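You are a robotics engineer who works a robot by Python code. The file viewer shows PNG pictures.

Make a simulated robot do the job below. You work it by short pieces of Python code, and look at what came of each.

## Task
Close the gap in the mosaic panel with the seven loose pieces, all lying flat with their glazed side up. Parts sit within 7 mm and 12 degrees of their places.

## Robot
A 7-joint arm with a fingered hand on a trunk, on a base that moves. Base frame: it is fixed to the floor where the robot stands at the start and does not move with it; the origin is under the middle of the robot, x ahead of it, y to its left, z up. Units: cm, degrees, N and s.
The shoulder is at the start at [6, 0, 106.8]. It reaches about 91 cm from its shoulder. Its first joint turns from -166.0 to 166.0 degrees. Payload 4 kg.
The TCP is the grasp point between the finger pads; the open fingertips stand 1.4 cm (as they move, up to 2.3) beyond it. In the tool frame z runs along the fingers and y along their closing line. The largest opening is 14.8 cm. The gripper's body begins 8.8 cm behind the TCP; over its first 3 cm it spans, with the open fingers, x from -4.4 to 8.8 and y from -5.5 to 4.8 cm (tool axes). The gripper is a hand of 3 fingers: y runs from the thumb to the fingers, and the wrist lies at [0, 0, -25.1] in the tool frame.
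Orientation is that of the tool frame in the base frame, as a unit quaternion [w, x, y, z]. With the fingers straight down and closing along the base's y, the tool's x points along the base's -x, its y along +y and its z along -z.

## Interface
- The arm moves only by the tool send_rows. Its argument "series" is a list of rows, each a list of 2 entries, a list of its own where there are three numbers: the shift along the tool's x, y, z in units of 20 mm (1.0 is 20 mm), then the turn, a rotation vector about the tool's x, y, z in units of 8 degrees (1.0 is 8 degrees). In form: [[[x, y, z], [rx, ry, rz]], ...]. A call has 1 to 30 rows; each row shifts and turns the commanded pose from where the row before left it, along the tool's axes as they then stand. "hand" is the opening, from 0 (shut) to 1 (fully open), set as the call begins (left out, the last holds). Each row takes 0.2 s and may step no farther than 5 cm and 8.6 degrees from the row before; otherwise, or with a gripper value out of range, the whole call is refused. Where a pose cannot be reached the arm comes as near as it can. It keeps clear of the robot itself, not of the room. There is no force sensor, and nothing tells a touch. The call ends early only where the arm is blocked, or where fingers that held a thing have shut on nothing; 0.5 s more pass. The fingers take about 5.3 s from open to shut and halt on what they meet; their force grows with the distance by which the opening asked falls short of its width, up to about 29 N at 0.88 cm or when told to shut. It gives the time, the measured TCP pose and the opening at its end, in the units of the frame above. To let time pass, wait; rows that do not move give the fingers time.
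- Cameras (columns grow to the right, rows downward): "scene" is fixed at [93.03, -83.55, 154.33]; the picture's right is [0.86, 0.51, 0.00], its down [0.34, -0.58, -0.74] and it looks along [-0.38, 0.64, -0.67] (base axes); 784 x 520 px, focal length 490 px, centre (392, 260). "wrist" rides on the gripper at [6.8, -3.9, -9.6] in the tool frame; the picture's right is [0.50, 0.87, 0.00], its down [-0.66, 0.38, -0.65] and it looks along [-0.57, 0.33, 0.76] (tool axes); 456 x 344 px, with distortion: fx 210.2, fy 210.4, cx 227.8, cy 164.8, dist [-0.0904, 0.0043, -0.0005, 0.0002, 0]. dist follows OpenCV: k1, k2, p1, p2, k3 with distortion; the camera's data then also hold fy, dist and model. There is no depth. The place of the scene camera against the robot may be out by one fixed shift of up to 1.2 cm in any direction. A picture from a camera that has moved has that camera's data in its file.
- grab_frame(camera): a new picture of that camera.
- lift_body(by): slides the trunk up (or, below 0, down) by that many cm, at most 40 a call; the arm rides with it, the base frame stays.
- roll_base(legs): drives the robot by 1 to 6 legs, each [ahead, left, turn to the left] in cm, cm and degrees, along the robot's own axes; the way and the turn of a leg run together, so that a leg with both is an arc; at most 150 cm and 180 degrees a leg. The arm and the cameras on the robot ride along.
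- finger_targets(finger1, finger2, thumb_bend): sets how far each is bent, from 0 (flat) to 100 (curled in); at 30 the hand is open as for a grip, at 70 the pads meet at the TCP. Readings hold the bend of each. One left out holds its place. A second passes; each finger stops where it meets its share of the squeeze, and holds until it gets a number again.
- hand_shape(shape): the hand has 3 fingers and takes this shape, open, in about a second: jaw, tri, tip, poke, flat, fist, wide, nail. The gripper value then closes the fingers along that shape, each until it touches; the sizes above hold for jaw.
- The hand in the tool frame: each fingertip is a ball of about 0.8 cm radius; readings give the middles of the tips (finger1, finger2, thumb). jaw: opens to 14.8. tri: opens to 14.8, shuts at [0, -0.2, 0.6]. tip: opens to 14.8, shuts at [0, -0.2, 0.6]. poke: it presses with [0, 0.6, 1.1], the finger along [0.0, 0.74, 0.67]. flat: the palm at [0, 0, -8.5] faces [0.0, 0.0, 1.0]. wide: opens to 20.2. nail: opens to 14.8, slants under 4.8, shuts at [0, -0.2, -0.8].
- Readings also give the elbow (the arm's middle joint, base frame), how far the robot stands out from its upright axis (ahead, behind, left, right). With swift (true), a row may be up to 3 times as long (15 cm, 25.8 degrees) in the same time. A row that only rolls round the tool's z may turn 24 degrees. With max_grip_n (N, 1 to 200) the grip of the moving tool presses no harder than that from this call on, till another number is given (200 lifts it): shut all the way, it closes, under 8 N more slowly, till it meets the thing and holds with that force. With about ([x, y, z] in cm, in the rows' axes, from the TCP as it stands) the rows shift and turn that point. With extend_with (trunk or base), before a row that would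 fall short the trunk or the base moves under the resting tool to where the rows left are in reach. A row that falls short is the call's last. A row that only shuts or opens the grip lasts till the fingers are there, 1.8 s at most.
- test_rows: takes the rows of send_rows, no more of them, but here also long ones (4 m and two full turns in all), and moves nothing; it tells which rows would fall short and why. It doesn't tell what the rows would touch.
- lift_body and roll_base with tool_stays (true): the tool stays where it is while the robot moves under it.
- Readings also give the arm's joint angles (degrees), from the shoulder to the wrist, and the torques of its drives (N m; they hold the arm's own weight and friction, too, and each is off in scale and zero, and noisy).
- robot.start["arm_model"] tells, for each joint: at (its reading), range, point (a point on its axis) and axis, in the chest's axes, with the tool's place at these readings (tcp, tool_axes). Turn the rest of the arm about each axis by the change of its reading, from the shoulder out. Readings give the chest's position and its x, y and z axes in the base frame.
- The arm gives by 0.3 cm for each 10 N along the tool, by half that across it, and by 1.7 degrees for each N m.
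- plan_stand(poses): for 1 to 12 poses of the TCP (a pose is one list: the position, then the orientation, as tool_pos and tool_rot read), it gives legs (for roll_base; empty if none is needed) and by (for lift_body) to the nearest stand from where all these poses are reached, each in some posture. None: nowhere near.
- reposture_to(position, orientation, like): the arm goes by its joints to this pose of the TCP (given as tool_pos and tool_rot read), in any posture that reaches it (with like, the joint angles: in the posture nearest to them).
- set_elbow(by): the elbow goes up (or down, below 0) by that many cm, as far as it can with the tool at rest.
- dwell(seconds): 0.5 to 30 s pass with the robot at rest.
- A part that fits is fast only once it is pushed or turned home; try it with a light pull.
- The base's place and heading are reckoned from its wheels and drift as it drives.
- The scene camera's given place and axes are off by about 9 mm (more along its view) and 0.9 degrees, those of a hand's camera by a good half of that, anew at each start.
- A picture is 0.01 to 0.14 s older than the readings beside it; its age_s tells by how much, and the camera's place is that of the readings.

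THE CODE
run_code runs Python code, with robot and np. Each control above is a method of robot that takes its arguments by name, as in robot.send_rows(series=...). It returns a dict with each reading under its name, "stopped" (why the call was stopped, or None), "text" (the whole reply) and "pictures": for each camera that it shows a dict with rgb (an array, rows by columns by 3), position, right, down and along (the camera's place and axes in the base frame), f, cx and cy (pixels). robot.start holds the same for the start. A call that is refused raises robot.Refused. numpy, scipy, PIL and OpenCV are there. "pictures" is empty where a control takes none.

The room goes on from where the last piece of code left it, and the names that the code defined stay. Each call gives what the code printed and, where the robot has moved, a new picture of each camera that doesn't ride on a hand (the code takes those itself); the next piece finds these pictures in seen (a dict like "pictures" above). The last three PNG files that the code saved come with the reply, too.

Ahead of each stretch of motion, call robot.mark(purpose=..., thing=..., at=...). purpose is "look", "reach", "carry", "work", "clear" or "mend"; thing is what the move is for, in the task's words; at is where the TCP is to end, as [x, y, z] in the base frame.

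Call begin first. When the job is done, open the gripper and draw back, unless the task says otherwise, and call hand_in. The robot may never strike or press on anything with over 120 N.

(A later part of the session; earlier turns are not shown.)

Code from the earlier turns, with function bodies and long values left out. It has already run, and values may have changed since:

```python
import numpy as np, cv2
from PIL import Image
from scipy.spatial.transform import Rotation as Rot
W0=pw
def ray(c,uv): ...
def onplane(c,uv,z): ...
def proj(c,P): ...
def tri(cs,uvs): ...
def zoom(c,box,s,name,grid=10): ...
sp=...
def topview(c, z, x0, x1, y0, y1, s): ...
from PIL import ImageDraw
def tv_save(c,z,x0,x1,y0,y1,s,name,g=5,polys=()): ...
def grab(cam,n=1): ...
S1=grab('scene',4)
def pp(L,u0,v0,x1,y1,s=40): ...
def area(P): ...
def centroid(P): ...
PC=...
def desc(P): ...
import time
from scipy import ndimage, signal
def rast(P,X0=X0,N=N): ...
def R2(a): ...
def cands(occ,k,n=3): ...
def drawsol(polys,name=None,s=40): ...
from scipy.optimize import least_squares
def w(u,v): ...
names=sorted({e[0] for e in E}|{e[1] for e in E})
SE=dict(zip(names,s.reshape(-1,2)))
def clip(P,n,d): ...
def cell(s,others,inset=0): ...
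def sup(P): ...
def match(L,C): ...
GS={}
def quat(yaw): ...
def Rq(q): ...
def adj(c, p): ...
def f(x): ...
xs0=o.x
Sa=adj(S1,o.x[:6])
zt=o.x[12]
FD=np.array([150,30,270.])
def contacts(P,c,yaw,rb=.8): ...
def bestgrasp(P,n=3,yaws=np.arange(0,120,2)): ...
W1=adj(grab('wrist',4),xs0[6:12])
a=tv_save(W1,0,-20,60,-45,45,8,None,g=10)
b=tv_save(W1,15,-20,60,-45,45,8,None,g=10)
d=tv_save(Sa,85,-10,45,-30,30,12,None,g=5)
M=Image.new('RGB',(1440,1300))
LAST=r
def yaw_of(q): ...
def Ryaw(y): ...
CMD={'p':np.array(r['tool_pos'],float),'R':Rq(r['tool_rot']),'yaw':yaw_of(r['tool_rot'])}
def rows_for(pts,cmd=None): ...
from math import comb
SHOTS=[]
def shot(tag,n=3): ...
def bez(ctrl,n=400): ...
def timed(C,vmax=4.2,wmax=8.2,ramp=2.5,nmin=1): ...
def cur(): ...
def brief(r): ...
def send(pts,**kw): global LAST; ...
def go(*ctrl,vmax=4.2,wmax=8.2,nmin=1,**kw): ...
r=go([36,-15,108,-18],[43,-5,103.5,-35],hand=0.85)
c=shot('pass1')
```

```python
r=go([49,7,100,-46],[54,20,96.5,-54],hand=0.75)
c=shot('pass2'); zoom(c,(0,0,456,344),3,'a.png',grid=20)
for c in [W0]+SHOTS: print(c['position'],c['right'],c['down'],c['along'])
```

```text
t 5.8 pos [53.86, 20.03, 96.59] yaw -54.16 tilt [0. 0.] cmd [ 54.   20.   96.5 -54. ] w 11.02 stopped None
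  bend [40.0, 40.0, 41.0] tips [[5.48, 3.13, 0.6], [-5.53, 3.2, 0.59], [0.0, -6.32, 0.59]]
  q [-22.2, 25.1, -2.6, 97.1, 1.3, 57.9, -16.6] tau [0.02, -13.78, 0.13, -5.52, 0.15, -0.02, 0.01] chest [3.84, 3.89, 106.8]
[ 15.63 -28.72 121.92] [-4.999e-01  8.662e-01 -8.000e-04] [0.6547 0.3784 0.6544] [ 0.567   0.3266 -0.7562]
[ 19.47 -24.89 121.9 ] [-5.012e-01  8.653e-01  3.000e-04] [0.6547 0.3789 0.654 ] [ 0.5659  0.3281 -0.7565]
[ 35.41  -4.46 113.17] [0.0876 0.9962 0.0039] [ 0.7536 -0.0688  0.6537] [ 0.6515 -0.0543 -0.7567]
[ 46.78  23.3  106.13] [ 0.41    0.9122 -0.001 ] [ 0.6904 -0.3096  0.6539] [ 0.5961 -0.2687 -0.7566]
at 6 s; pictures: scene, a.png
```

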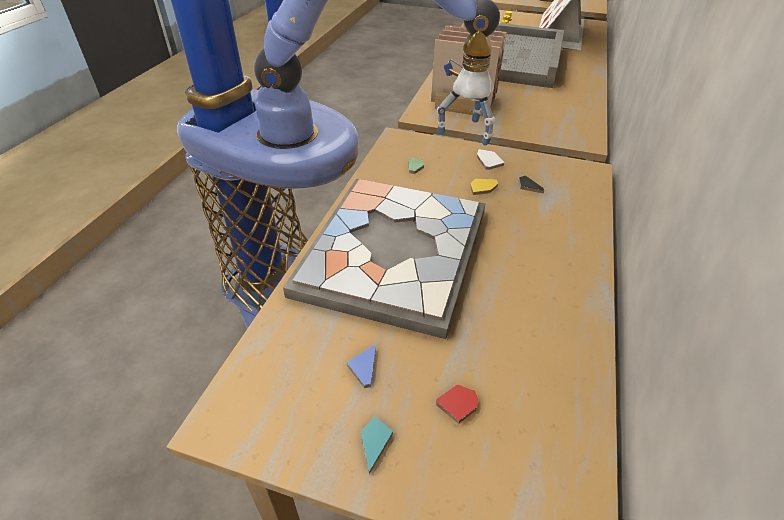

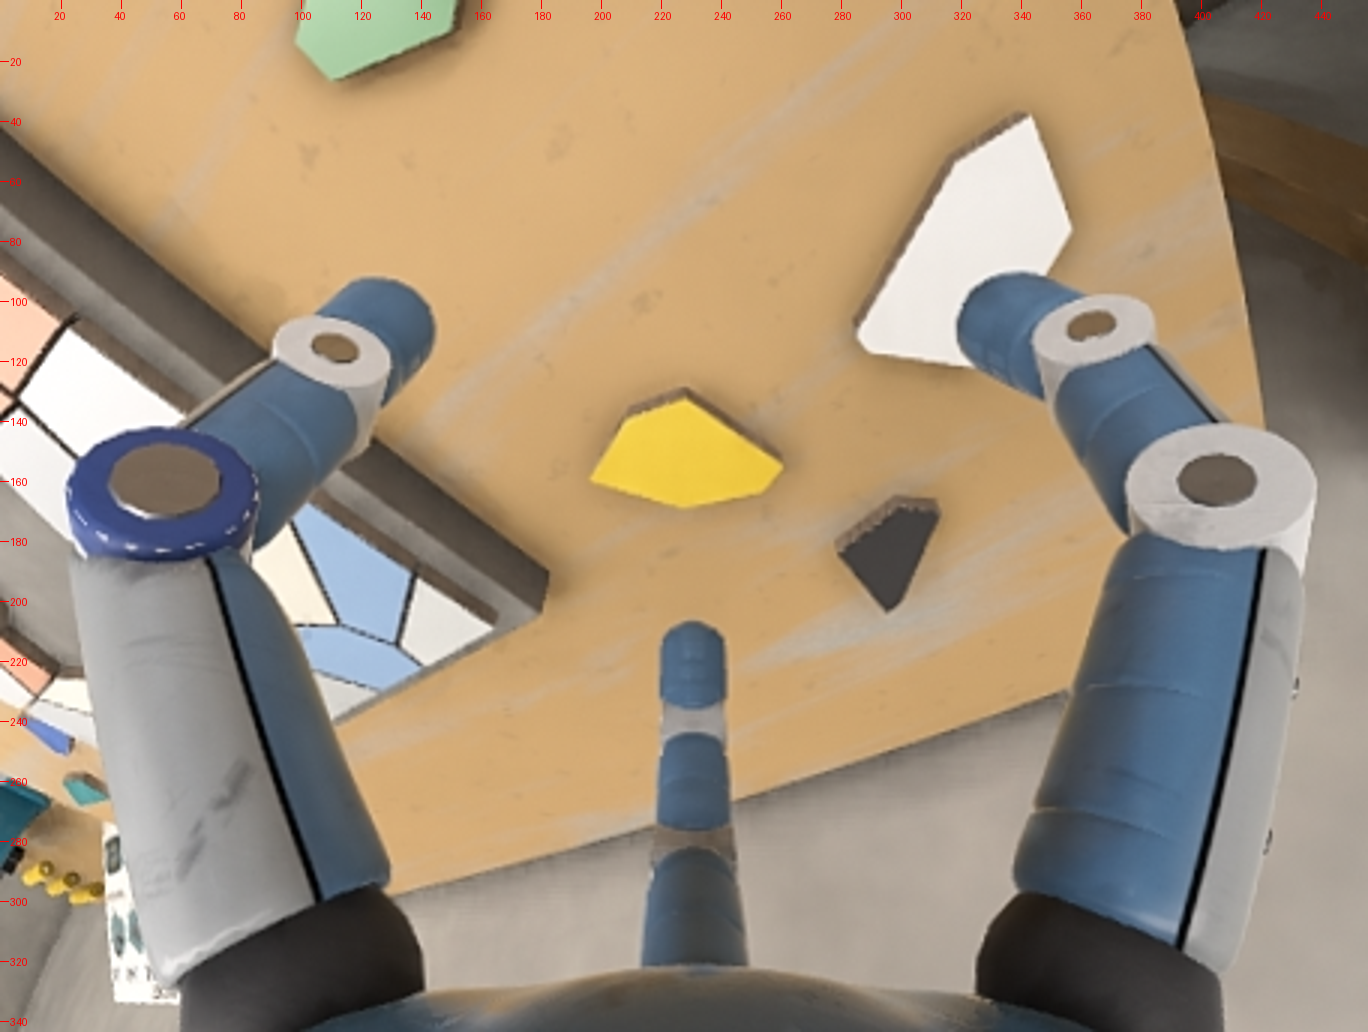

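```python
src=r'''
KEYS=['white','black','green','yellow','red','teal','blue']
NF=len(names)
def cell_l(i,S,inset,rect=None):
    # polygon with labels of neighbours
    s=S[i]; P=[s+np.array(a) for a in [[-25,-25],[25,-25],[25,25],[-25,25.]]]; lab=[-9]*4
    hs=[]
    for j,o in enumerate(S):
        v=o-s; L=np.linalg.norm(v)
        if j==i or L>25: continue
        n=v/L; hs.append((n,(s+o)/2@n-inset,j))
    if rect is not None:
        for m in range(4):
            n,d=rectline(rect,m); hs.append((n,d,-1-m))
    for n,d,j in hs:
        o=[];l=[]
        for m in range(len(P)):
            a,b=P[m],P[(m+1)%len(P)]; fa,fb=a@n-d,b@n-d
            if fa<=0: o.append(a); l.append(lab[m])
            if fa*fb<0: o.append(a+(b-a)*fa/(fa-fb)); l.append(j if fa<0 else lab[m])
        P,lab=o,l
    return np.array(P),lab
def rectline(rect,m):
    a=np.radians(rect[2]+90*m); n=np.array([np.cos(a),np.sin(a)]); return n,n@rect[:2]+rect[3+m%2]
def toolpose(c):
    # tool pose from the nominal camera data
    M=Rot.from_matrix(np.c_[c['right'],c['down'],c['along']]).as_matrix(); Rt=M@CAMR.T
    return c['position']-Rt@CAMP,Rt
def fmask(c,ca):
    m=np.zeros(c['rgb'].shape[:2],np.uint8)
    if 'read' not in c: return m
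    p,Rt=toolpose(c)
    for t in c['read']['fingertips']:
        t=np.array(t); r=np.hypot(t[0],t[1]); u=np.r_[t[:2]/r,0]; Z=np.array([0,0,1.])
        ch=[(t,.92),(u*(r*.85+1.35)-1.3*Z,1.15),(u*(r*.45+3.2)-4.2*Z,1.35),(u*3.8-7.5*Z,1.4),(u*3.4-9*Z,1.4)]
        for (a,ra),(b,rb) in zip(ch,ch[1:]):
            Q=np.vstack([a+ra*SPH,b+rb*SPH])@Rt.T+p; uv=proj(ca,Q); uv=uv[uv[:,0]>-999]
            if len(uv)>2: cv2.fillConvexPoly(m,cv2.convexHull(np.clip(uv,-2000,2000).astype(np.int32)),1)
    m[318:]=1
    return m
def samp(img,uv):
    return cv2.remap(img,uv[...,0].astype(np.float32),uv[...,1].astype(np.float32),cv2.INTER_CUBIC,borderMode=cv2.BORDER_REPLICATE)
def meas_seg(ca,img,mask,A,B,kind,wd,step=2.5,cut=.25):
    # A->B counter-clockwise about the tile seen from above; returns pixel positions of the edge
    ua=proj(ca,[A,B])
    if (ua<-999).any(): return np.zeros((0,2))
    Lc=np.linalg.norm(B-A); Lp=np.linalg.norm(ua[1]-ua[0]); mg=max(cut/max(Lc,1e-6),2.5/max(Lp,1e-6))
    if mg>=.5: return np.zeros((0,2))
    n=int(min(60,max(1,Lp*(1-2*mg)/step))); t=(mg+(1-2*mg)*(np.arange(n)+.5)/n)[:,None]
    P=A+(B-A)*t; e=(B-A)/Lc; out=np.array([e[1],-e[0],0])
    u=proj(ca,P); tt=proj(ca,P+.02*e)-u; tt/=np.linalg.norm(tt,axis=1,keepdims=True)+1e-12
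    nn=np.c_[tt[:,1],-tt[:,0]]; sc=((proj(ca,P+.02*out)-u)*nn).sum(1)/.02; nn*=np.sign(sc)[:,None]; sc=np.abs(sc)
    H,Wd=mask.shape; res=[]
    for k in range(n):
        hw=.11*sc[k] if kind=='line' else 0
        ext=wd+2+hw; s=np.arange(-ext,ext+.01,.25); uv=u[k]+s[:,None]*nn[k]
        if uv[:,0].min()<1 or uv[:,1].min()<1 or uv[:,0].max()>Wd-2 or uv[:,1].max()>H-2: continue
        if mask[uv[:,1].round().astype(int),uv[:,0].round().astype(int)].any(): continue
        pr=samp(img,uv[None])[0]
        if kind=='line':
            g=pr.mean(1); dg=np.gradient(ndimage.gaussian_filter1d(g,1.5))*4
            h=int(round(max(hw,.8)*4)); sc2=np.roll(dg,-h)-np.roll(dg,h); sc2[np.abs(s)>wd]=-1e9; i=sc2.argmax()
            a=max(i-h-4,1); i1=a+dg[a:i].argmin(); b=min(i+h+5,len(s)-1); i2=i+dg[i:b].argmax()
            if -dg[i1]<12 or dg[i2]<12: continue
            x=(s[i1]+.25*par(-dg,i1)+s[i2]+.25*par(dg,i2))/2
        else:
            dg=np.linalg.norm(np.gradient(ndimage.gaussian_filter1d(pr,1.5,axis=0),axis=0),axis=1)*4
            ok=np.abs(s)<=wd; mx=dg[ok].max()
            if mx<14: continue
            pk=[i for i in np.where(ok)[0] if dg[i]>=dg[i-1] and dg[i]>dg[i+1] and dg[i]>.42*mx]
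            if not pk: continue
            i=pk[0]; x=s[i]+.25*par(dg,i)
        res.append(u[k]+x*nn[k])
    return np.array(res).reshape(-1,2)
def par(g,i):
    d=g[i-1]-2*g[i]+g[i+1]
    return float(np.clip(.5*(g[i-1]-g[i+1])/d,-1,1)) if d<0 else 0.
def lift(P,z): return np.c_[P,np.full(len(P),z)]
def piece_local(M,k):
    i=NF+KEYS.index(k); P,lab=cell_l(i,M['S'],M['ins'][0]); return P-CREF[k],lab
def piece_at(M,k,pose):
    P,lab=piece_local(M,k); return P@R2(pose[2]).T+pose[:2]
def camof(M,v):
    c=v['c']; base=M['wc'] if 'dist' in c else M['sc']
    return adj(c,base+M.get('n_'+v['id'],np.zeros(6)))
def measure(M,v,wd,panel=True):
    c=v['c']; ca=camof(M,v); img=c['rgb'].astype(np.float32); mask=fmask(c,ca); ob=[]
    if 'extra_mask' in v: mask=mask|v['extra_mask']
    if panel:
      for i in range(NF):
        P,lab=cell_l(i,M['S'],0,M['rect']); Pi,labi=cell_l(i,M['S'],M['ins'][1],M['rect'])
        for Q,L,kd in((P,lab,'line'),(Pi,labi,'step')):
            Q=lift(Q,M['z'][0])
            for m,j in enumerate(L):
                if (kd=='line' and i<j<NF) or (kd=='step' and (j<0 or (j>=NF and KEYS[j-NF] not in v.get('filled',())))):
                    uv=meas_seg(ca,img,mask,Q[m],Q[(m+1)%len(Q)],kd,wd)
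                    if len(uv): ob.append((kd,i,j,None,uv))
    for k,(pn,zi) in v['pcs'].items():
        P,lab=piece_local(M,k); Q=lift(P@R2(M[pn][2]).T+M[pn][:2],M['z'][zi])
        for m,j in enumerate(lab):
            uv=meas_seg(ca,img,mask,Q[m],Q[(m+1)%len(Q)],'step',wd,cut=.15)
            if len(uv): ob.append(('piece',NF+KEYS.index(k),j,(pn,zi),uv))
    c0=dict(c); c0.update(right=np.array([1.,0,0]),down=np.array([0,1.,0]),along=np.array([0,0,1.]))
    v['ob']=ob
    if ob:
        v['d']=ray(c0,np.vstack([o[4] for o in ob])); v['idx']=np.concatenate([np.full(len(o[4]),n) for n,o in enumerate(ob)])
        v['w']=np.concatenate([np.full(len(o[4]),1/np.sqrt(max(1,len(o[4])/4))) for o in ob])
def lines(M,ob):
    S=M['S']; out=np.zeros((len(ob),5))
    for m,(kd,i,j,pz,_) in enumerate(ob):
        z=M['z'][0]
        if j<0: n,d=rectline(M['rect'],-1-j)
        else:
            v=S[j]-S[i]; n=v/np.hypot(v[0],v[1]); d=(S[i]+S[j])@n/2
            if kd=='step': d-=M['ins'][1]
            if kd=='piece':
                d-=M['ins'][0]+n@CREF[KEYS[i-NF]]; ps=M[pz[0]]; n=R2(ps[2])@n; d+=n@ps[:2]; z=M['z'][pz[1]]
        out[m]=n[0],n[1],d,z,kd!='line'
    return out
def vres(M,v):
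    if not v['ob']: return np.zeros(0)
    ca=camof(M,v); L=lines(M,v['ob']); o=ca['position']
    h=o[2]-L[:,3]; Nn=np.c_[L[:,0]*h,L[:,1]*h,L[:,2]-L[:,:2]@o[:2]]
    Nc=Nn@np.c_[ca['right'],ca['down'],ca['along']]; Nc/=np.hypot(Nc[:,0],Nc[:,1])[:,None]
    return (Nc[v['idx']]*v['d']).sum(1)/v['d'][:,2]*ca['f']-L[v['idx'],4]*M['bias'][0 if 'dist' in ca else 1]
def meas_tips(M,v,wd=4):
    c=v['c']; ca=adj(c,M['wc']); p,Rt=toolpose(c); img=c['rgb'].astype(np.float32); out=[]
    bl=img[...,2]-img[...,0]
    c0=dict(c); c0.update(right=np.array([1.,0,0]),down=np.array([0,1.,0]),along=np.array([0,0,1.]))
    for t in c['read']['fingertips']:
        t=np.array(t); X=Rt@t+p; d=X-ca['position']; D=np.linalg.norm(d); d/=D
        ax=Rt@(np.array([0,0,1.])-.25*np.r_[t[:2]/np.hypot(t[0],t[1]),0]); a=ax-d*(ax@d); a/=np.linalg.norm(a); b=np.cross(d,a); pts=[]
        for th in np.radians(np.arange(-75,76,7.5)):
            e=a*np.cos(th)+b*np.sin(th); u=proj(ca,[X+M['rb'][0]*e,X+(M['rb'][0]+.05)*e]); nn=u[1]-u[0]; nn/=np.linalg.norm(nn)
            s=np.arange(-wd-1,wd+1.01,.25); uv=u[0]+s[:,None]*nn; pr=samp(img,uv[None])[0]
            dg=np.gradient(ndimage.gaussian_filter1d(pr@[.3,.59,.11],1.5))*4; i=4+dg[4:-4].argmax()
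            if dg[i]>25: pts.append(u[0]+(s[i]+.25*par(dg,i))*nn)
        if len(pts)>6: out.append((t,np.array(pts),ray(c0,pts)))
    v['tips']=out
def tres(M,v):
    Rc=CAMR@Rot.from_rotvec(np.radians(M['wc'][3:])).as_matrix(); pc=CAMP+CAMR@M['wc'][:3]; r=[np.zeros(0)]
    for t,_,d in v.get('tips',[]):
        X=Rc.T@(t-pc); r.append((np.linalg.norm(np.cross(d,X),axis=1)-M['rb'][0]))
    return np.concatenate(r)
def solve(M,views,free,nfev=8,tips=True):
    sh=[M[k].shape for k in free]; sz=[M[k].size for k in free]; x0=np.concatenate([M[k].ravel() for k in free]); M0=dict(M)
    def un(x):
        N=dict(M0); o=0
        for k,s,z in zip(free,sh,sz): N[k]=x[o:o+z].reshape(s); o+=z
        return N
    def rob(r): return np.sign(r)*np.sqrt(4*np.log1p(r*r/4))
    def f(dx):
        N=un(x0+dx); r=[rob(vres(N,v)/.3)*v['w'] for v in views if v['ob']]
        if tips and 'wc' in free: r+=[rob(tres(N,v)/.05)*.35 for v in views]
        for k in free:
            if k=='wc': r.append(N[k]/[.3,.3,.4,.35,.35,.35])
            elif k=='sc': r.append(N[k]/[.8,.8,1,.6,.6,.6])
            elif k.startswith('n_'): r.append(N[k]/NSIG.get(k,np.array([.04,.04,.04,.06,.06,.06])))
            elif k=='bias': r.append(N[k]/.15)
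            elif k=='rb': r.append((N[k]-.8)/.05)
            else: r.append((N[k]-M0[k]).ravel()/5)
        return np.concatenate(r)
    o=least_squares(f,np.zeros(len(x0)),max_nfev=nfev,x_scale='jac'); M.update(un(x0+o.x))
    sd=np.sqrt(np.diag(np.linalg.inv(o.jac.T@o.jac))); N=un(sd)
    return {k:N[k] for k in free}
def overlay(M,v,name,s=3,box=None,extra=()):
    c=v['c']; ca=camof(M,v); rgb=c['rgb'].copy(); mk=fmask(c,ca); rgb[mk>0]=(rgb[mk>0]*.8).astype(np.uint8)
    box=box or (0,0,rgb.shape[1],rgb.shape[0]); o=np.array(box[:2])
    im=Image.fromarray(rgb).crop(box).resize(((box[2]-box[0])*s,(box[3]-box[1])*s),Image.BICUBIC); d=ImageDraw.Draw(im)
    def poly(Q,col):
        for a,b in zip(Q,np.roll(Q,-1,0)):
            u=proj(ca,a+(b-a)*np.linspace(0,1,8)[:,None])
            if (u>-999).all() and np.abs(u-200).max()<700: d.line([tuple(x) for x in (u+.5-o)*s],fill=col)
    for i in range(NF): poly(lift(cell_l(i,M['S'],M['ins'][1],M['rect'])[0],M['z'][0]),(255,0,255))
    for k,(pn,zi) in v['pcs'].items(): poly(lift(piece_at(M,k,M[pn]),M['z'][zi]),(255,0,0))
    for Q,col in extra: poly(Q,col)
    for uv in [x[4] for x in v.get('ob',[])]+[x[1] for x in v.get('tips',[])]:
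        for a in (uv+.5-o)*s: d.ellipse([a[0]-1,a[1]-1,a[0]+1,a[1]+1],fill=(0,255,0))
    if name: im.save(name)
    return im
'''
exec(src)
rng=np.random.default_rng(0); SPH=rng.normal(size=(120,3)); SPH/=np.linalg.norm(SPH,axis=1,keepdims=True)
Rs=[];Ps=[]
for c in SHOTS:
    Rt=Rq(c['read']['tool_rot']); Rs.append(Rt.inv()*Rot.from_matrix(np.c_[c['right'],c['down'],c['along']])); Ps.append(Rt.inv().apply(c['position']-c['read']['tool_pos']))
print(np.round(Ps,2)); CAMR=Rot.concatenate(Rs).mean().as_matrix(); CAMP=np.mean(Ps,0); print(CAMR.round(4)); print([np.degrees((Rot.from_matrix(CAMR).inv()*r).as_rotvec()).round(2) for r in Rs])
def re(P,z0,z1): return onplane(Sa,proj(S1,lift(np.atleast_2d(P),z0)),z1)[:,:2]
M={'wc':xs0[6:12].copy(),'sc':xs0[:6].copy(),'z':np.array([zt,zt-2.6]),'ins':np.array([.2,.1]),'bias':np.zeros(2),'rb':np.array([.8])}
M['S']=re(np.array([SE[k] for k in names]+[GS[k] for k in KEYS]),89,zt)
cr=onplane(Sa,sp[:4],zt)[:,:2]; e=cr[2]-cr[0]+cr[3]-cr[1]; e2=cr[1]-cr[0]+cr[3]-cr[2]
M['rect']=np.r_[cr.mean(0),np.degrees(np.arctan2(e[1],e[0])),np.linalg.norm(e)/4,np.linalg.norm(e2)/4]
CREF={k:centroid(cell_l(NF+i,M['S'],.2)[0]) for i,k in enumerate(KEYS)}
for k in KEYS:
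    m=match(piece_local(M,k)[0],re(PC[k],86.4,zt-2.6)); M['p_'+k]=np.r_[m[2][:2],m[1]]
NSIG={}
allp={k:('p_'+k,1) for k in KEYS}; left={k:('p_'+k,1) for k in KEYS[:4]}
V=[{'id':'s','c':S1,'pcs':allp}]+[{'id':c['tag'],'c':c,'pcs':dict(left)} for c in SHOTS]
for v in V[1:]: M['n_'+v['id']]=np.zeros(6)
overlay(M,V[2],'a.png');overlay(M,V[3],'b.png')
print(M['rect'])
```

```text
[[ 6.81 -4.   -9.53]
 [ 6.69 -3.78 -9.57]
 [ 6.8  -3.82 -9.54]]
[[ 0.5002 -0.6551 -0.5663]
 [ 0.8659  0.379   0.3263]
 [ 0.0009 -0.6536  0.7569]]
[array([-0.04,  0.1 , -0.01]), array([ 0.06, -0.06, -0.03]), array([-0.02, -0.04,  0.04])]
[ 54.62266244 -15.56592956  13.33952046  14.41895203  17.95477424]
at 6 s; pictures: a.png, b.png
```

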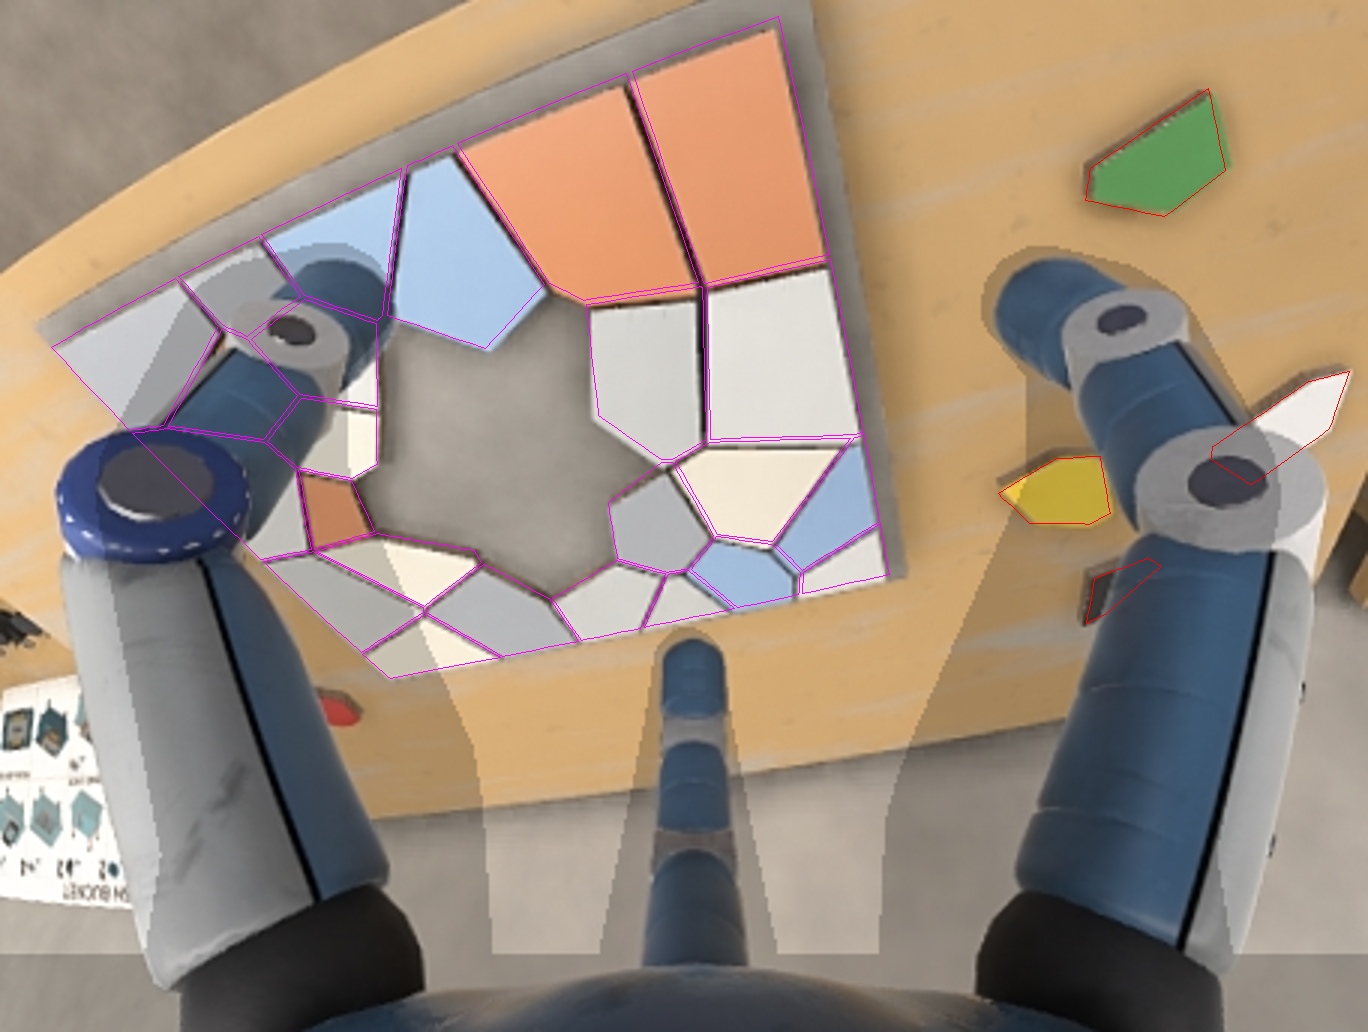

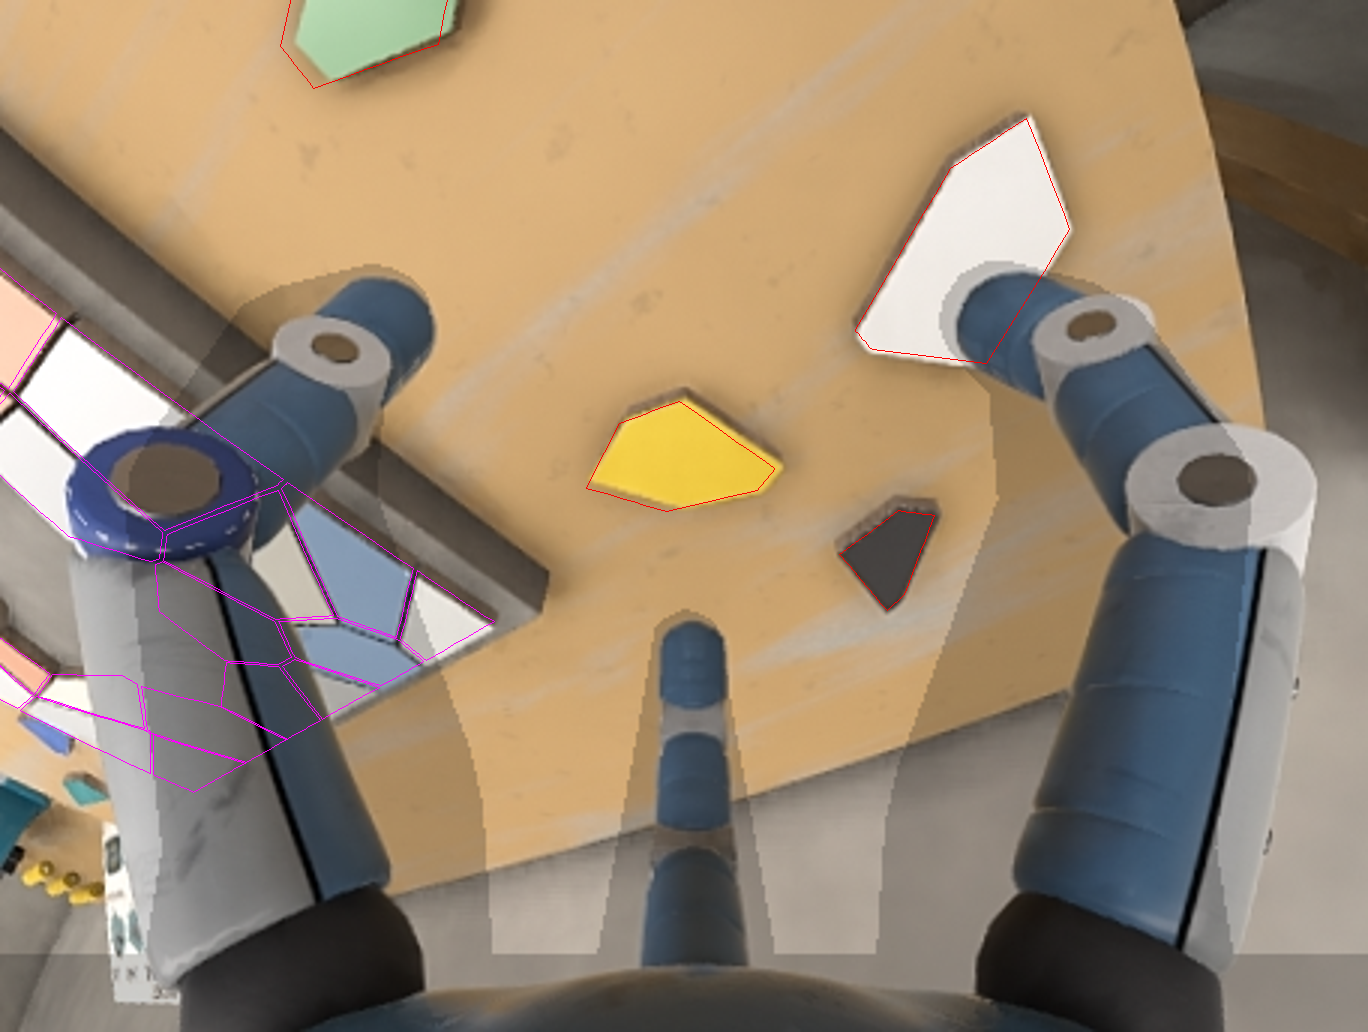

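```python
ct=dict(SHOTS[0]); ct.update(position=CAMP,right=CAMR[:,0],down=CAMR[:,1],along=CAMR[:,2])
u_=np.array([np.cos(np.pi/6),.5,0]); n_=np.array([.5,-np.cos(np.pi/6),0])
for uv in [(763/2,205/2),(1121/3,319/3),(1091/3,324/3),(798/2,318/2),(1227/3,481/3),(1217/3,479/3)]:
    d=ray(ct,np.array(uv)-.5)[0]; t=(0.85-CAMP@n_)/(d@n_); X=CAMP+d*t; print(round(X@u_,2),round(X[2],2))
def fmask(c,ca):
    m=np.zeros(c['rgb'].shape[:2],np.uint8)
    if 'read' not in c: return m
    p,Rt=toolpose(c); ca=adj(c,M['wc'])
    for t in c['read']['fingertips']:
        t=np.array(t); r=np.hypot(t[0],t[1]); u=np.r_[t[:2]/r,0]; Z=np.array([0,0,1.])
        rd=np.interp(r,[1,6.32,7.06,8.2],[1.4,6.7,7.15,7.8]); rm=np.interp(r,[1,3,6.32,8.2],[4.3,5.3,6.4,6.3])
        ch=[(t,.9),(u*rd-1.3*Z,1.0),(u*rm-4.5*Z,1.15),(u*3.3-8.6*Z,1.05)]
        for (a,ra),(b,rb) in zip(ch,ch[1:]):
            Q=np.vstack([a+(b-a)*s+(ra+(rb-ra)*s)*SPH for s in (0,.33,.66,1)])@Rt.T+p; uv=proj(ca,Q); uv=uv[uv[:,0]>-999]
            if len(uv)>2: cv2.fillConvexPoly(m,cv2.convexHull(np.clip(uv,-2000,2000).astype(np.int32)),1)
    m[318:]=1
    return m
for v in V[1:]: NSIG['n_'+v['id']]=np.array([.08,.08,.08,.06,.06,.06])
def allfree(V): return ['wc','sc','z','ins','bias','rb','S','rect']+sorted({pn for v in V for pn,_ in v['pcs'].values()})+['n_'+v['id'] for v in V if 'n_'+v['id'] in M]
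t=time.time()
for wd in (5,3.5,2,1.5):
    for v in V:
        measure(M,v,wd if v['id']!='s' else min(wd,2))
        if v['id']!='s': meas_tips(M,v,min(wd+1,5))
    sd=solve(M,V,allfree(V),nfev=6)
    print(wd,round(time.time()-t),[ (len(v['d']),round(float(np.median(np.abs(vres(M,v)))),2)) for v in V],M['z'].round(2),M['wc'].round(2),M['ins'].round(3),M['rb'],M['bias'])
print({k:sd[k].round(2) for k in('z','wc','ins')},M['sc'].round(2),M['rect'].round(2))
for v in V[1:]: print(M['n_'+v['id']].round(2),np.std(tres(M,v)))
overlay(M,V[2],'a.png');overlay(M,V[3],'b.png');overlay(M,V[0],'c.png',s=4,box=(270,140,560,480))
```

```text
7.59 -1.93
7.26 -1.96
6.93 -1.79
6.55 -4.87
6.75 -5.05
6.69 -4.99
5 2 [(559, 0.2), (367, 0.24), (605, 0.59), (275, 0.48)] [87.91 85.27] [-0.04 -0.02 -0.15  0.04 -0.29  0.12] [0.169 0.126] [0.77782276] [0.01285459 0.07012251]
3.5 5 [(564, 0.17), (366, 0.17), (601, 0.24), (284, 0.25)] [87.94 85.21] [-0.05 -0.03 -0.17  0.04 -0.32  0.12] [0.148 0.149] [0.76939851] [0.01836736 0.11136085]
2 7 [(572, 0.14), (365, 0.14), (601, 0.17), (287, 0.17)] [87.96 85.14] [-0.05 -0.03 -0.16  0.03 -0.35  0.09] [0.145 0.155] [0.76657086] [0.03550075 0.11313238]
1.5 9 [(575, 0.12), (368, 0.12), (600, 0.13), (286, 0.12)] [87.99 85.08] [-0.05 -0.04 -0.17  0.03 -0.39  0.05] [0.144 0.154] [0.77110073] [0.06680926 0.09502338]
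{'z': array([0.09, 0.1 ]), 'wc': array([0.03, 0.04, 0.07, 0.05, 0.07, 0.08]), 'ins': array([0.01, 0.01])} [ 0.69  0.31  0.97 -0.57  0.25 -0.85] [ 54.7  -15.69  13.17  14.38  17.87]
[-0.05  0.11  0.24 -0.08 -0.05  0.02] 0.06467040581354741
[ 0.08 -0.09 -0.06  0.07 -0.05 -0.07] 0.05793363560040458
[-0.02 -0.06 -0.04  0.04 -0.11 -0.  ] 0.06347373978636416
at 6 s; pictures: a.png, b.png, c.png
```

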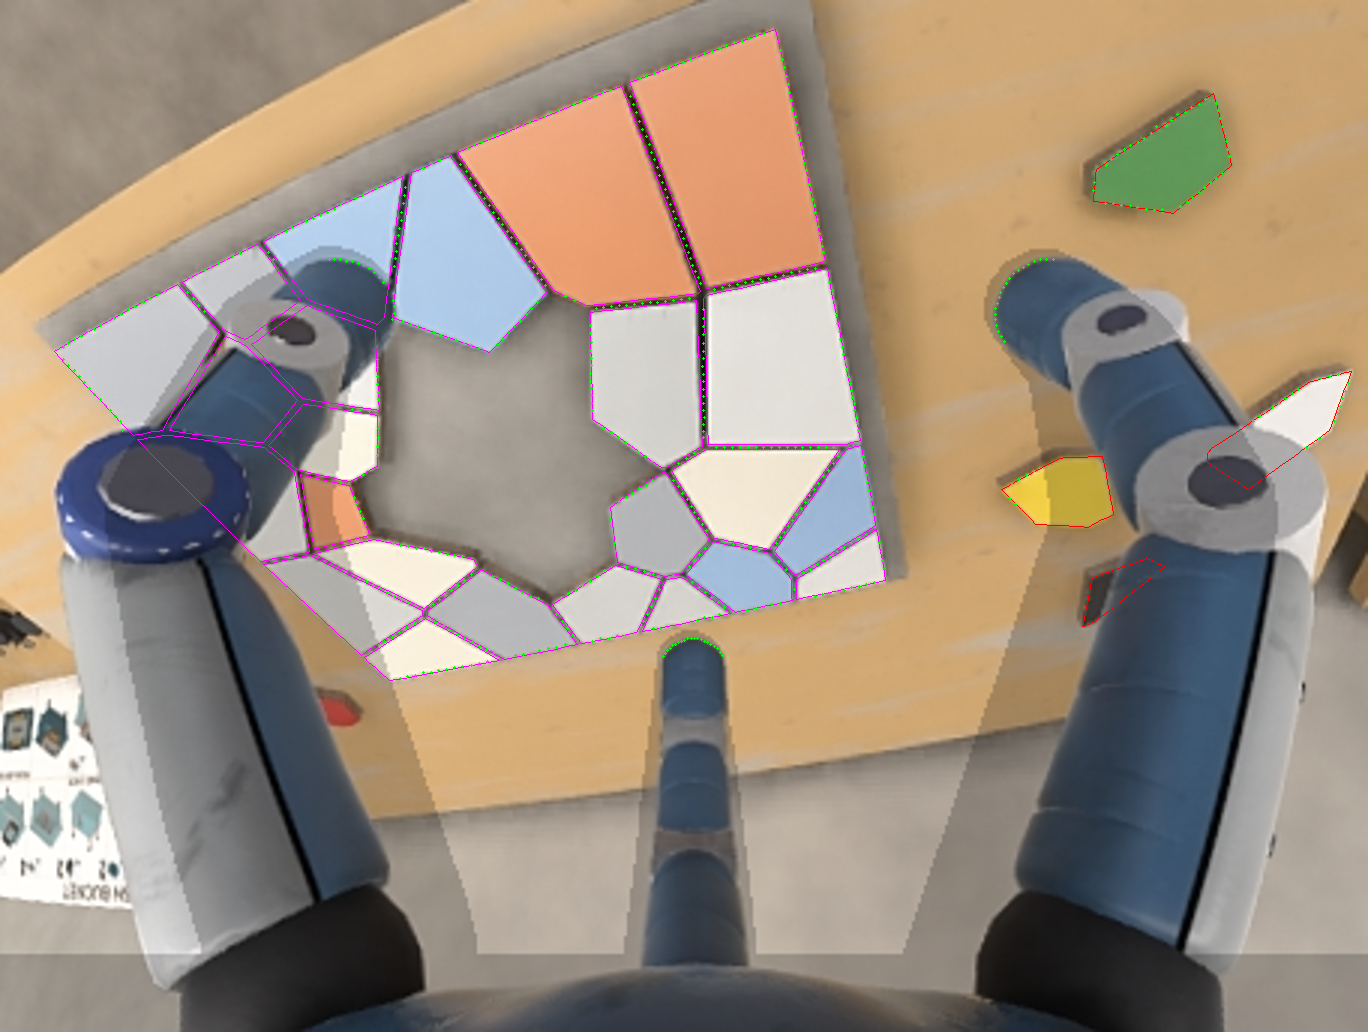

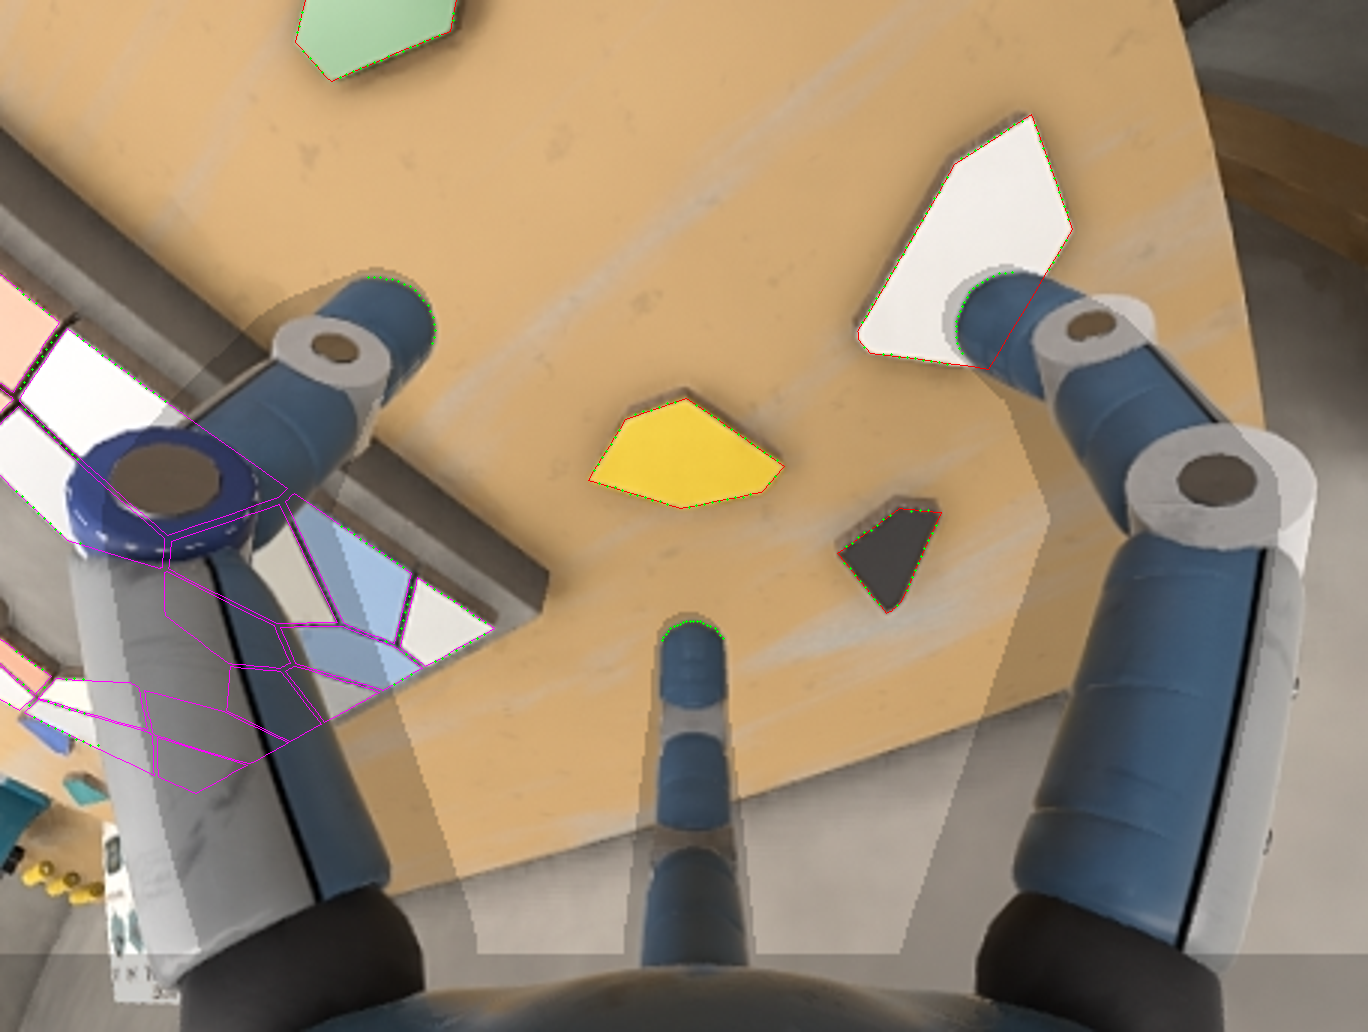

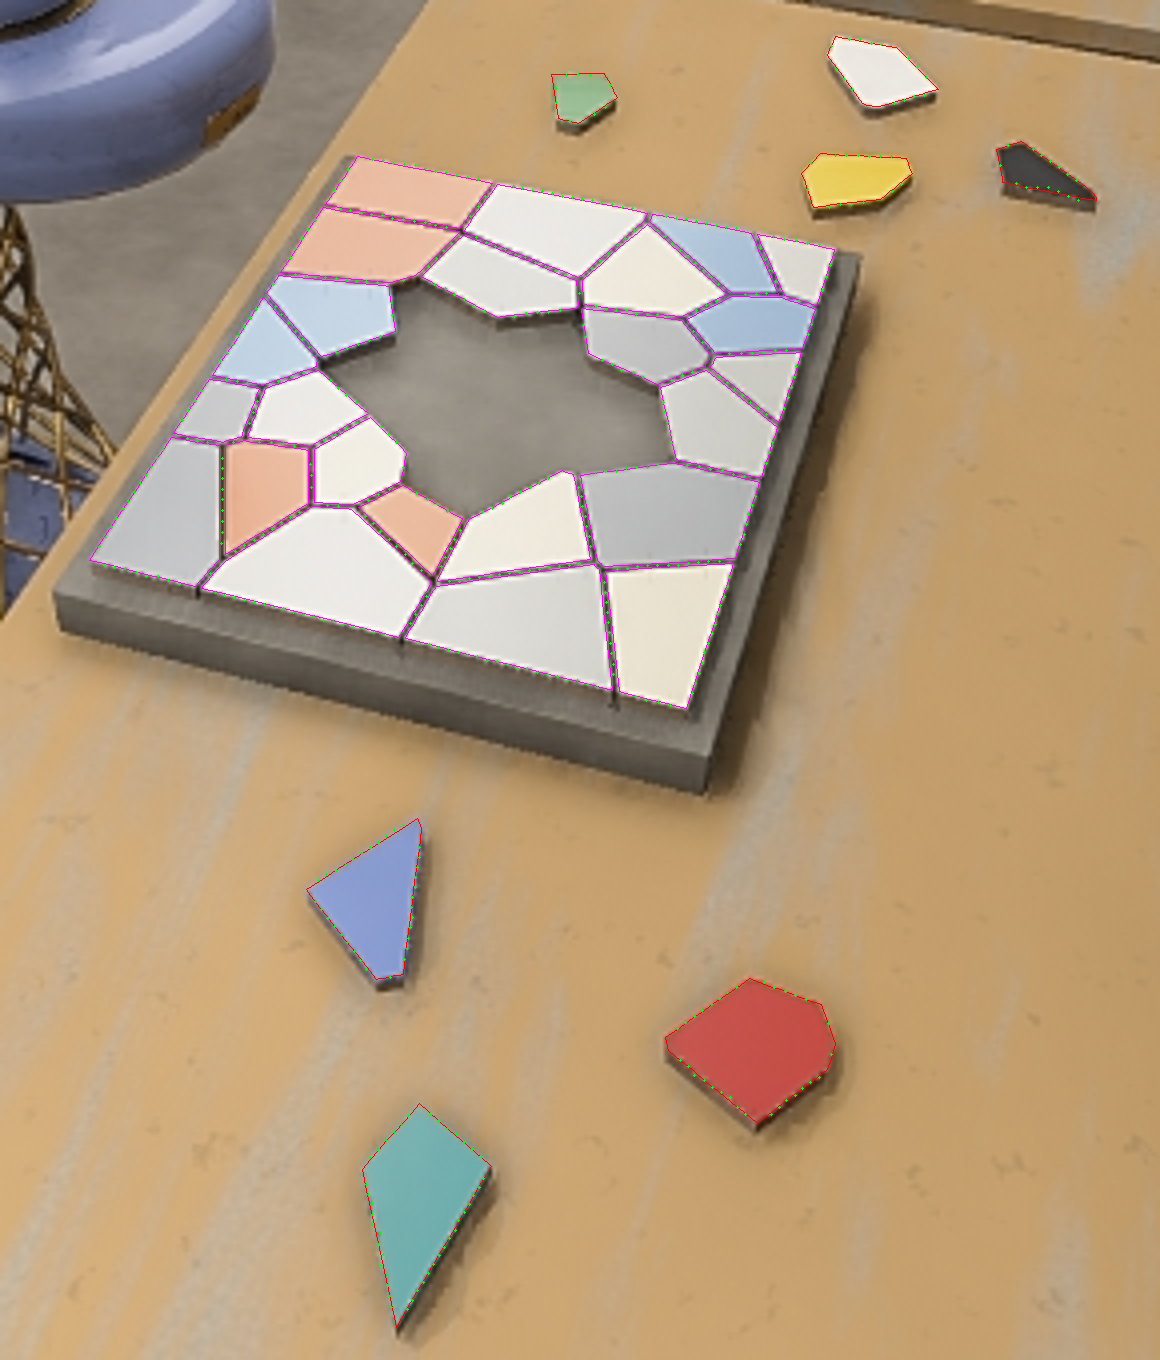

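```python
import itertools
def eqgrasps(P,rb=.8,yaws=np.arange(0,120,1.)):
    e=np.roll(P,-1,0)-P; L=np.linalg.norm(e,axis=1); t=e/L[:,None]; n=np.c_[t[:,1],-t[:,0]]; h=(P*n).sum(1)+rb; out=[]
    for yaw in yaws:
        D=np.c_[np.cos(np.radians(FD+yaw)),np.sin(np.radians(FD+yaw))]
        for tr in itertools.product(*[np.where(n@d>.6)[0] for d in D]):
            tr=list(tr)
            if len(set(tr))<3: continue
            x=np.linalg.solve(np.c_[n[tr],(n[tr]*D).sum(1)],h[tr]); o=contacts(P,x[:2],yaw,rb)
            if list(o[:,3])==tr and o[:,2].min()>0: out.append((yaw,x[:2],x[2],o))
    return out
for k in KEYS:
    P=piece_at(M,k,M['p_'+k]); G=eqgrasps(P); print(k,M['p_'+k].round(2),desc(P))
    by={}
    for g in G:
        cost=np.abs(g[3][:,1]).max()+25*max(0,.8-g[3][:,2].min()); key=frozenset(g[3][:,3])
        if key not in by or cost<by[key][0]: by[key]=(cost,g)
    for cost,g in sorted(by.values(),key=lambda t:t[0])[:3]: print('   ',g[0],(g[1]-centroid(P)).round(2),round(g[2],2),g[3][:,1:].T.round(1).tolist())
# thickness from the side walls in the last picture
ca=camof(M,V[3]); img=V[3]['c']['rgb'].astype(np.float32)
for k in ['yellow','black','white']:
    P=piece_at(M,k,M['p_'+k])
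    for a,b in zip(P,np.roll(P,-1,0)):
        e=b-a; n=np.array([e[1],-e[0]])/np.linalg.norm(e)
        if n@(ca['position'][:2]-a)>8 and np.linalg.norm(e)>1.5:
            dz=np.arange(-.4,1.5,.02); pr=0
            for s in np.linspace(.25,.75,9): pr=pr+samp(img,proj(ca,np.c_[np.tile(a+e*s,(len(dz),1)),M['z'][1]-dz])[None])[0].mean(1)/9
            g=np.gradient(ndimage.gaussian_filter1d(pr,2)); print(k,round(dz[45+g[45:].argmax()],2))
zoom(V[3]['c'],(180,115,330,215),9,'a.png')
```

```text
white [57.6  28.95 16.09] <142> 4.8 <97> 5.6 <129> 4.2 <88> 2.6 <147> 6.2 <143> 0.4 <150> 0.7
    48.0 [ 0.54 -0.34] 3.84 [[-27.1, 26.8, -10.5], [1.5, 1.2, 1.8], [4.0, 1.0, 0.0]]
    77.0 [0.82 0.35] 4.11 [[1.9, 5.0, 18.5], [3.0, 0.1, 0.2], [4.0, 2.0, 0.0]]
    106.0 [-0.66  0.85] 3.99 [[30.9, 34.0, -35.2], [2.5, 0.9, 2.0], [4.0, 2.0, 1.0]]
black [ 70.9   23.31 303.59] <104> 5.7 <92> 0.3 <149> 0.8 <158> 6.3 <93> 2.0 <122> 3.8
    34.0 [-0.43 -0.26] 2.76 [[-22.4, 2.4, 22.0], [1.3, 2.7, 2.4], [5.0, 3.0, 0.0]]
    119.0 [-0.91  0.14] 3.13 [[-13.0, 0.6, -32.6], [0.3, 0.3, 2.4], [0.0, 4.0, 3.0]]
    83.0 [ 2.18 -0.48] 2.75 [[-49.0, 51.4, -16.4], [1.8, 3.1, 0.1], [0.0, 3.0, 1.0]]
green [ 42.43  15.82 133.34] <88> 5.4 <113> 1.4 <109> 4.1 <126> 3.0 <101> 3.5
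    79.0 [-0.06  0.6 ] 2.92 [[14.8, -14.0, -2.0], [2.6, 0.8, 0.8], [0.0, 4.0, 2.0]]
    44.0 [0.34 0.14] 3.08 [[-20.2, 29.8, -37.0], [1.6, 0.8, 1.1], [0.0, 3.0, 2.0]]
    18.0 [ 0.24 -0.73] 3.35 [[-46.2, 3.8, 7.5], [0.9, 0.3, 0.4], [0.0, 3.0, 1.0]]
yellow [ 61.36  16.29 180.87] <142> 3.6 <82> 4.3 <142> 3.7 <135> 1.7 <98> 5.4 <118> 2.6
    88.0 [-0.35 -0.5 ] 3.6 [[22.4, 1.6, 7.5], [1.4, 1.3, 0.8], [0.0, 4.0, 2.0]]
    24.0 [0.34 0.94] 3.99 [[-3.7, 19.1, -19.2], [0.1, 0.1, 1.3], [5.0, 3.0, 1.0]]
    59.0 [-0.33 -0.06] 3.62 [[-6.6, -27.4, 15.8], [0.1, 2.1, 0.1], [0.0, 4.0, 1.0]]
red [ 82.02 -41.54   7.09] <119> 4.5 <119> 0.6 <142> 4.4 <98> 3.8 <148> 1.2 <149> 1.8 <123> 3.0
    64.0 [-0.58 -0.23] 3.71 [[-4.9, -3.9, -4.7], [0.3, 0.8, 1.6], [1.0, 6.0, 3.0]]
    110.0 [0.19 0.05] 3.52 [[3.2, -18.1, 9.8], [1.7, 0.6, 0.6], [2.0, 0.0, 4.0]]
    11.0 [ 0.43 -0.19] 3.66 [[2.9, -0.1, 24.2], [2.0, 0.0, 0.1], [0.0, 5.0, 2.0]]
teal [ 73.95 -53.38 287.03] <103> 3.7 <85> 3.4 <128> 6.1 <43> 6.9
    71.0 [-0.27  0.77] 3.0 [[-4.0, 22.4, -21.0], [0.6, 1.0, 2.6], [2.0, 0.0, 3.0]]
    110.0 [-0.47  0.39] 3.16 [[35.0, -33.4, 18.0], [2.7, 0.8, 0.9], [2.0, 1.0, 3.0]]
blue [ 65.49 -43.58 131.41] <158> 0.6 <67> 5.9 <93> 5.3 <112> 1.1 <108> 7.3
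    114.0 [-0.39 -0.14] 2.76 [[17.0, -16.4, -2.4], [2.5, 2.5, 3.5], [2.0, 1.0, 4.0]]
    47.0 [ 0.63 -1.  ] 3.5 [[-50.0, 50.6, 2.5], [0.3, 2.2, 0.5], [2.0, 4.0, 3.0]]
yellow 0.94
yellow 0.94
black 0.94
black 0.92
white 0.9
white 0.94
at 6 s; pictures: a.png
```

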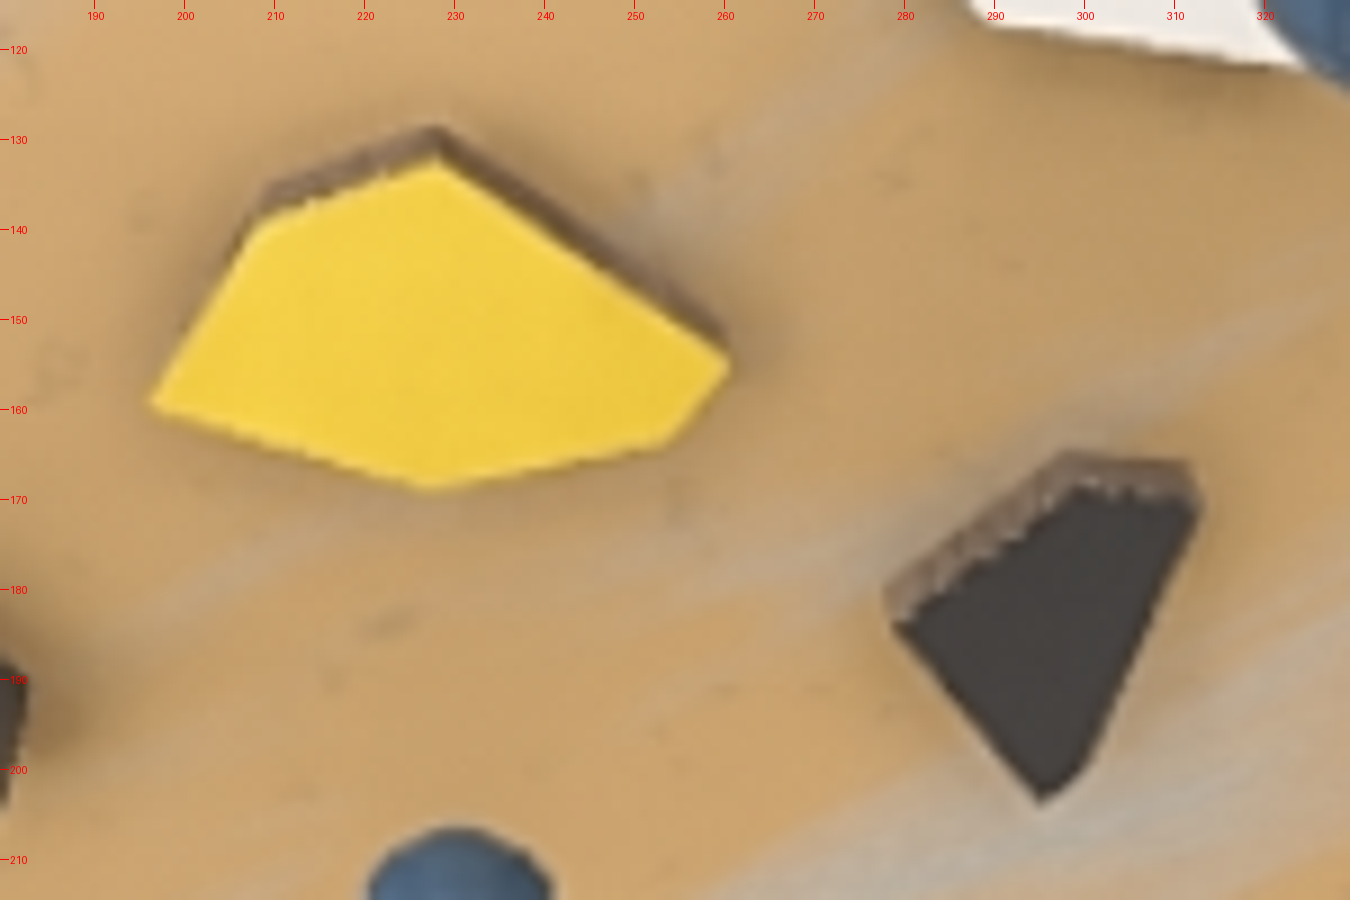

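```python
def grasp(k,yaw,edges):
    P=piece_at(M,k,M['p_'+k]); G=[g for g in eqgrasps(P,yaws=[yaw]) if set(g[3][:,3])==set(edges)]
    g=G[0]; print(k,'grasp',g[1].round(2),'r %.2f'%g[2],g[3][:,1:].T.round(1).tolist()); return g[1],g[2]
def hand_r(r): return float(2*(r-.8)/14.8)
gc,gr=grasp('white',-72,(4,1,0))
r=go([gc[0],gc[1],92.5,-72],[gc[0],gc[1],88.2,-72],hand=hand_r(gr+.8),nmin=7)
def addview(c,pcs,filled=()):
    v={'id':c['tag'],'c':c,'pcs':dict(pcs),'filled':tuple(filled)}; M['n_'+v['id']]=np.zeros(6); NSIG['n_'+v['id']]=np.array([.08,.08,.08,.06,.06,.06]); return v
c=shot('hw'); v=addview(c,left); V.append(v)
for wd in (4,2,1.5):
    measure(M,v,wd); meas_tips(M,v,3)
    sd=solve(M,V,allfree(V),nfev=6)
print(M['z'].round(2),sd['z'].round(2),M['wc'].round(2),M['ins'].round(3),M['rb'],M['p_white'])
for u in V[1:]: print(M['n_'+u['id']].round(2),np.std(tres(M,u)),np.median(np.abs(vres(M,u))),toolpose(u['c'])[0].round(2),u['c']['read']['tool_pos'],u['c']['cmd'])
overlay(M,v,'a.png')
```

```text
white grasp [58.29 28.53] r 3.84 [[26.8, -10.5, -27.1], [1.2, 1.8, 1.5], [1.0, 0.0, 4.0]]
t 7.5 pos [58.24, 28.39, 88.32] yaw -71.77 tilt [-0.13 -0.19] cmd [ 58.29  28.53  88.2  -72.  ] w 7.62 stopped None
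  bend [50.0, 49.0, 49.0] tips [[4.01, 2.27, 0.6], [-4.06, 2.29, 0.66], [0.0, -4.63, 0.59]]
  q [-30.1, 43.0, -4.7, 82.1, 3.8, 55.3, 6.3] tau [0.12, -17.19, -0.17, -5.53, 0.11, -0.04, 0.01] chest [3.85, 3.9, 106.81]
[87.99 85.01] [0.08 0.08] [-0.07 -0.08 -0.18  0.05 -0.56 -0.03] [0.156 0.143] [0.80097572] [57.53254034 29.01131611 15.75325437]
[ 0.04  0.17  0.14 -0.02 -0.01  0.08] 0.040958252801593556 0.10892713813732224 [ 26.23 -21.   112.36] [26.28, -20.89, 112.37] [ 26.28 -20.89 112.37  -0.  ]
[ 0.13 -0.11 -0.09 -0.05 -0.03 -0.05] 0.03478499902450028 0.11526485495151018 [ 43.17  -5.13 103.63] [43.07, -5.15, 103.61] [ 43.   -5.  103.5 -35. ]
[ 0.   -0.03 -0.02  0.04 -0.02  0.02] 0.032938637656499896 0.11492371726361209 [53.88 20.07 96.59] [53.86, 20.03, 96.59] [ 54.   20.   96.5 -54. ]
[-0.03  0.05 -0.04 -0.02 -0.05 -0.06] 0.046694312177298435 0.15267750826232476 [58.08 28.43 88.3 ] [58.24, 28.39, 88.32] [ 58.28588857  28.5312162   88.2        -72.        ]
at 8 s; pictures: scene, a.png
```

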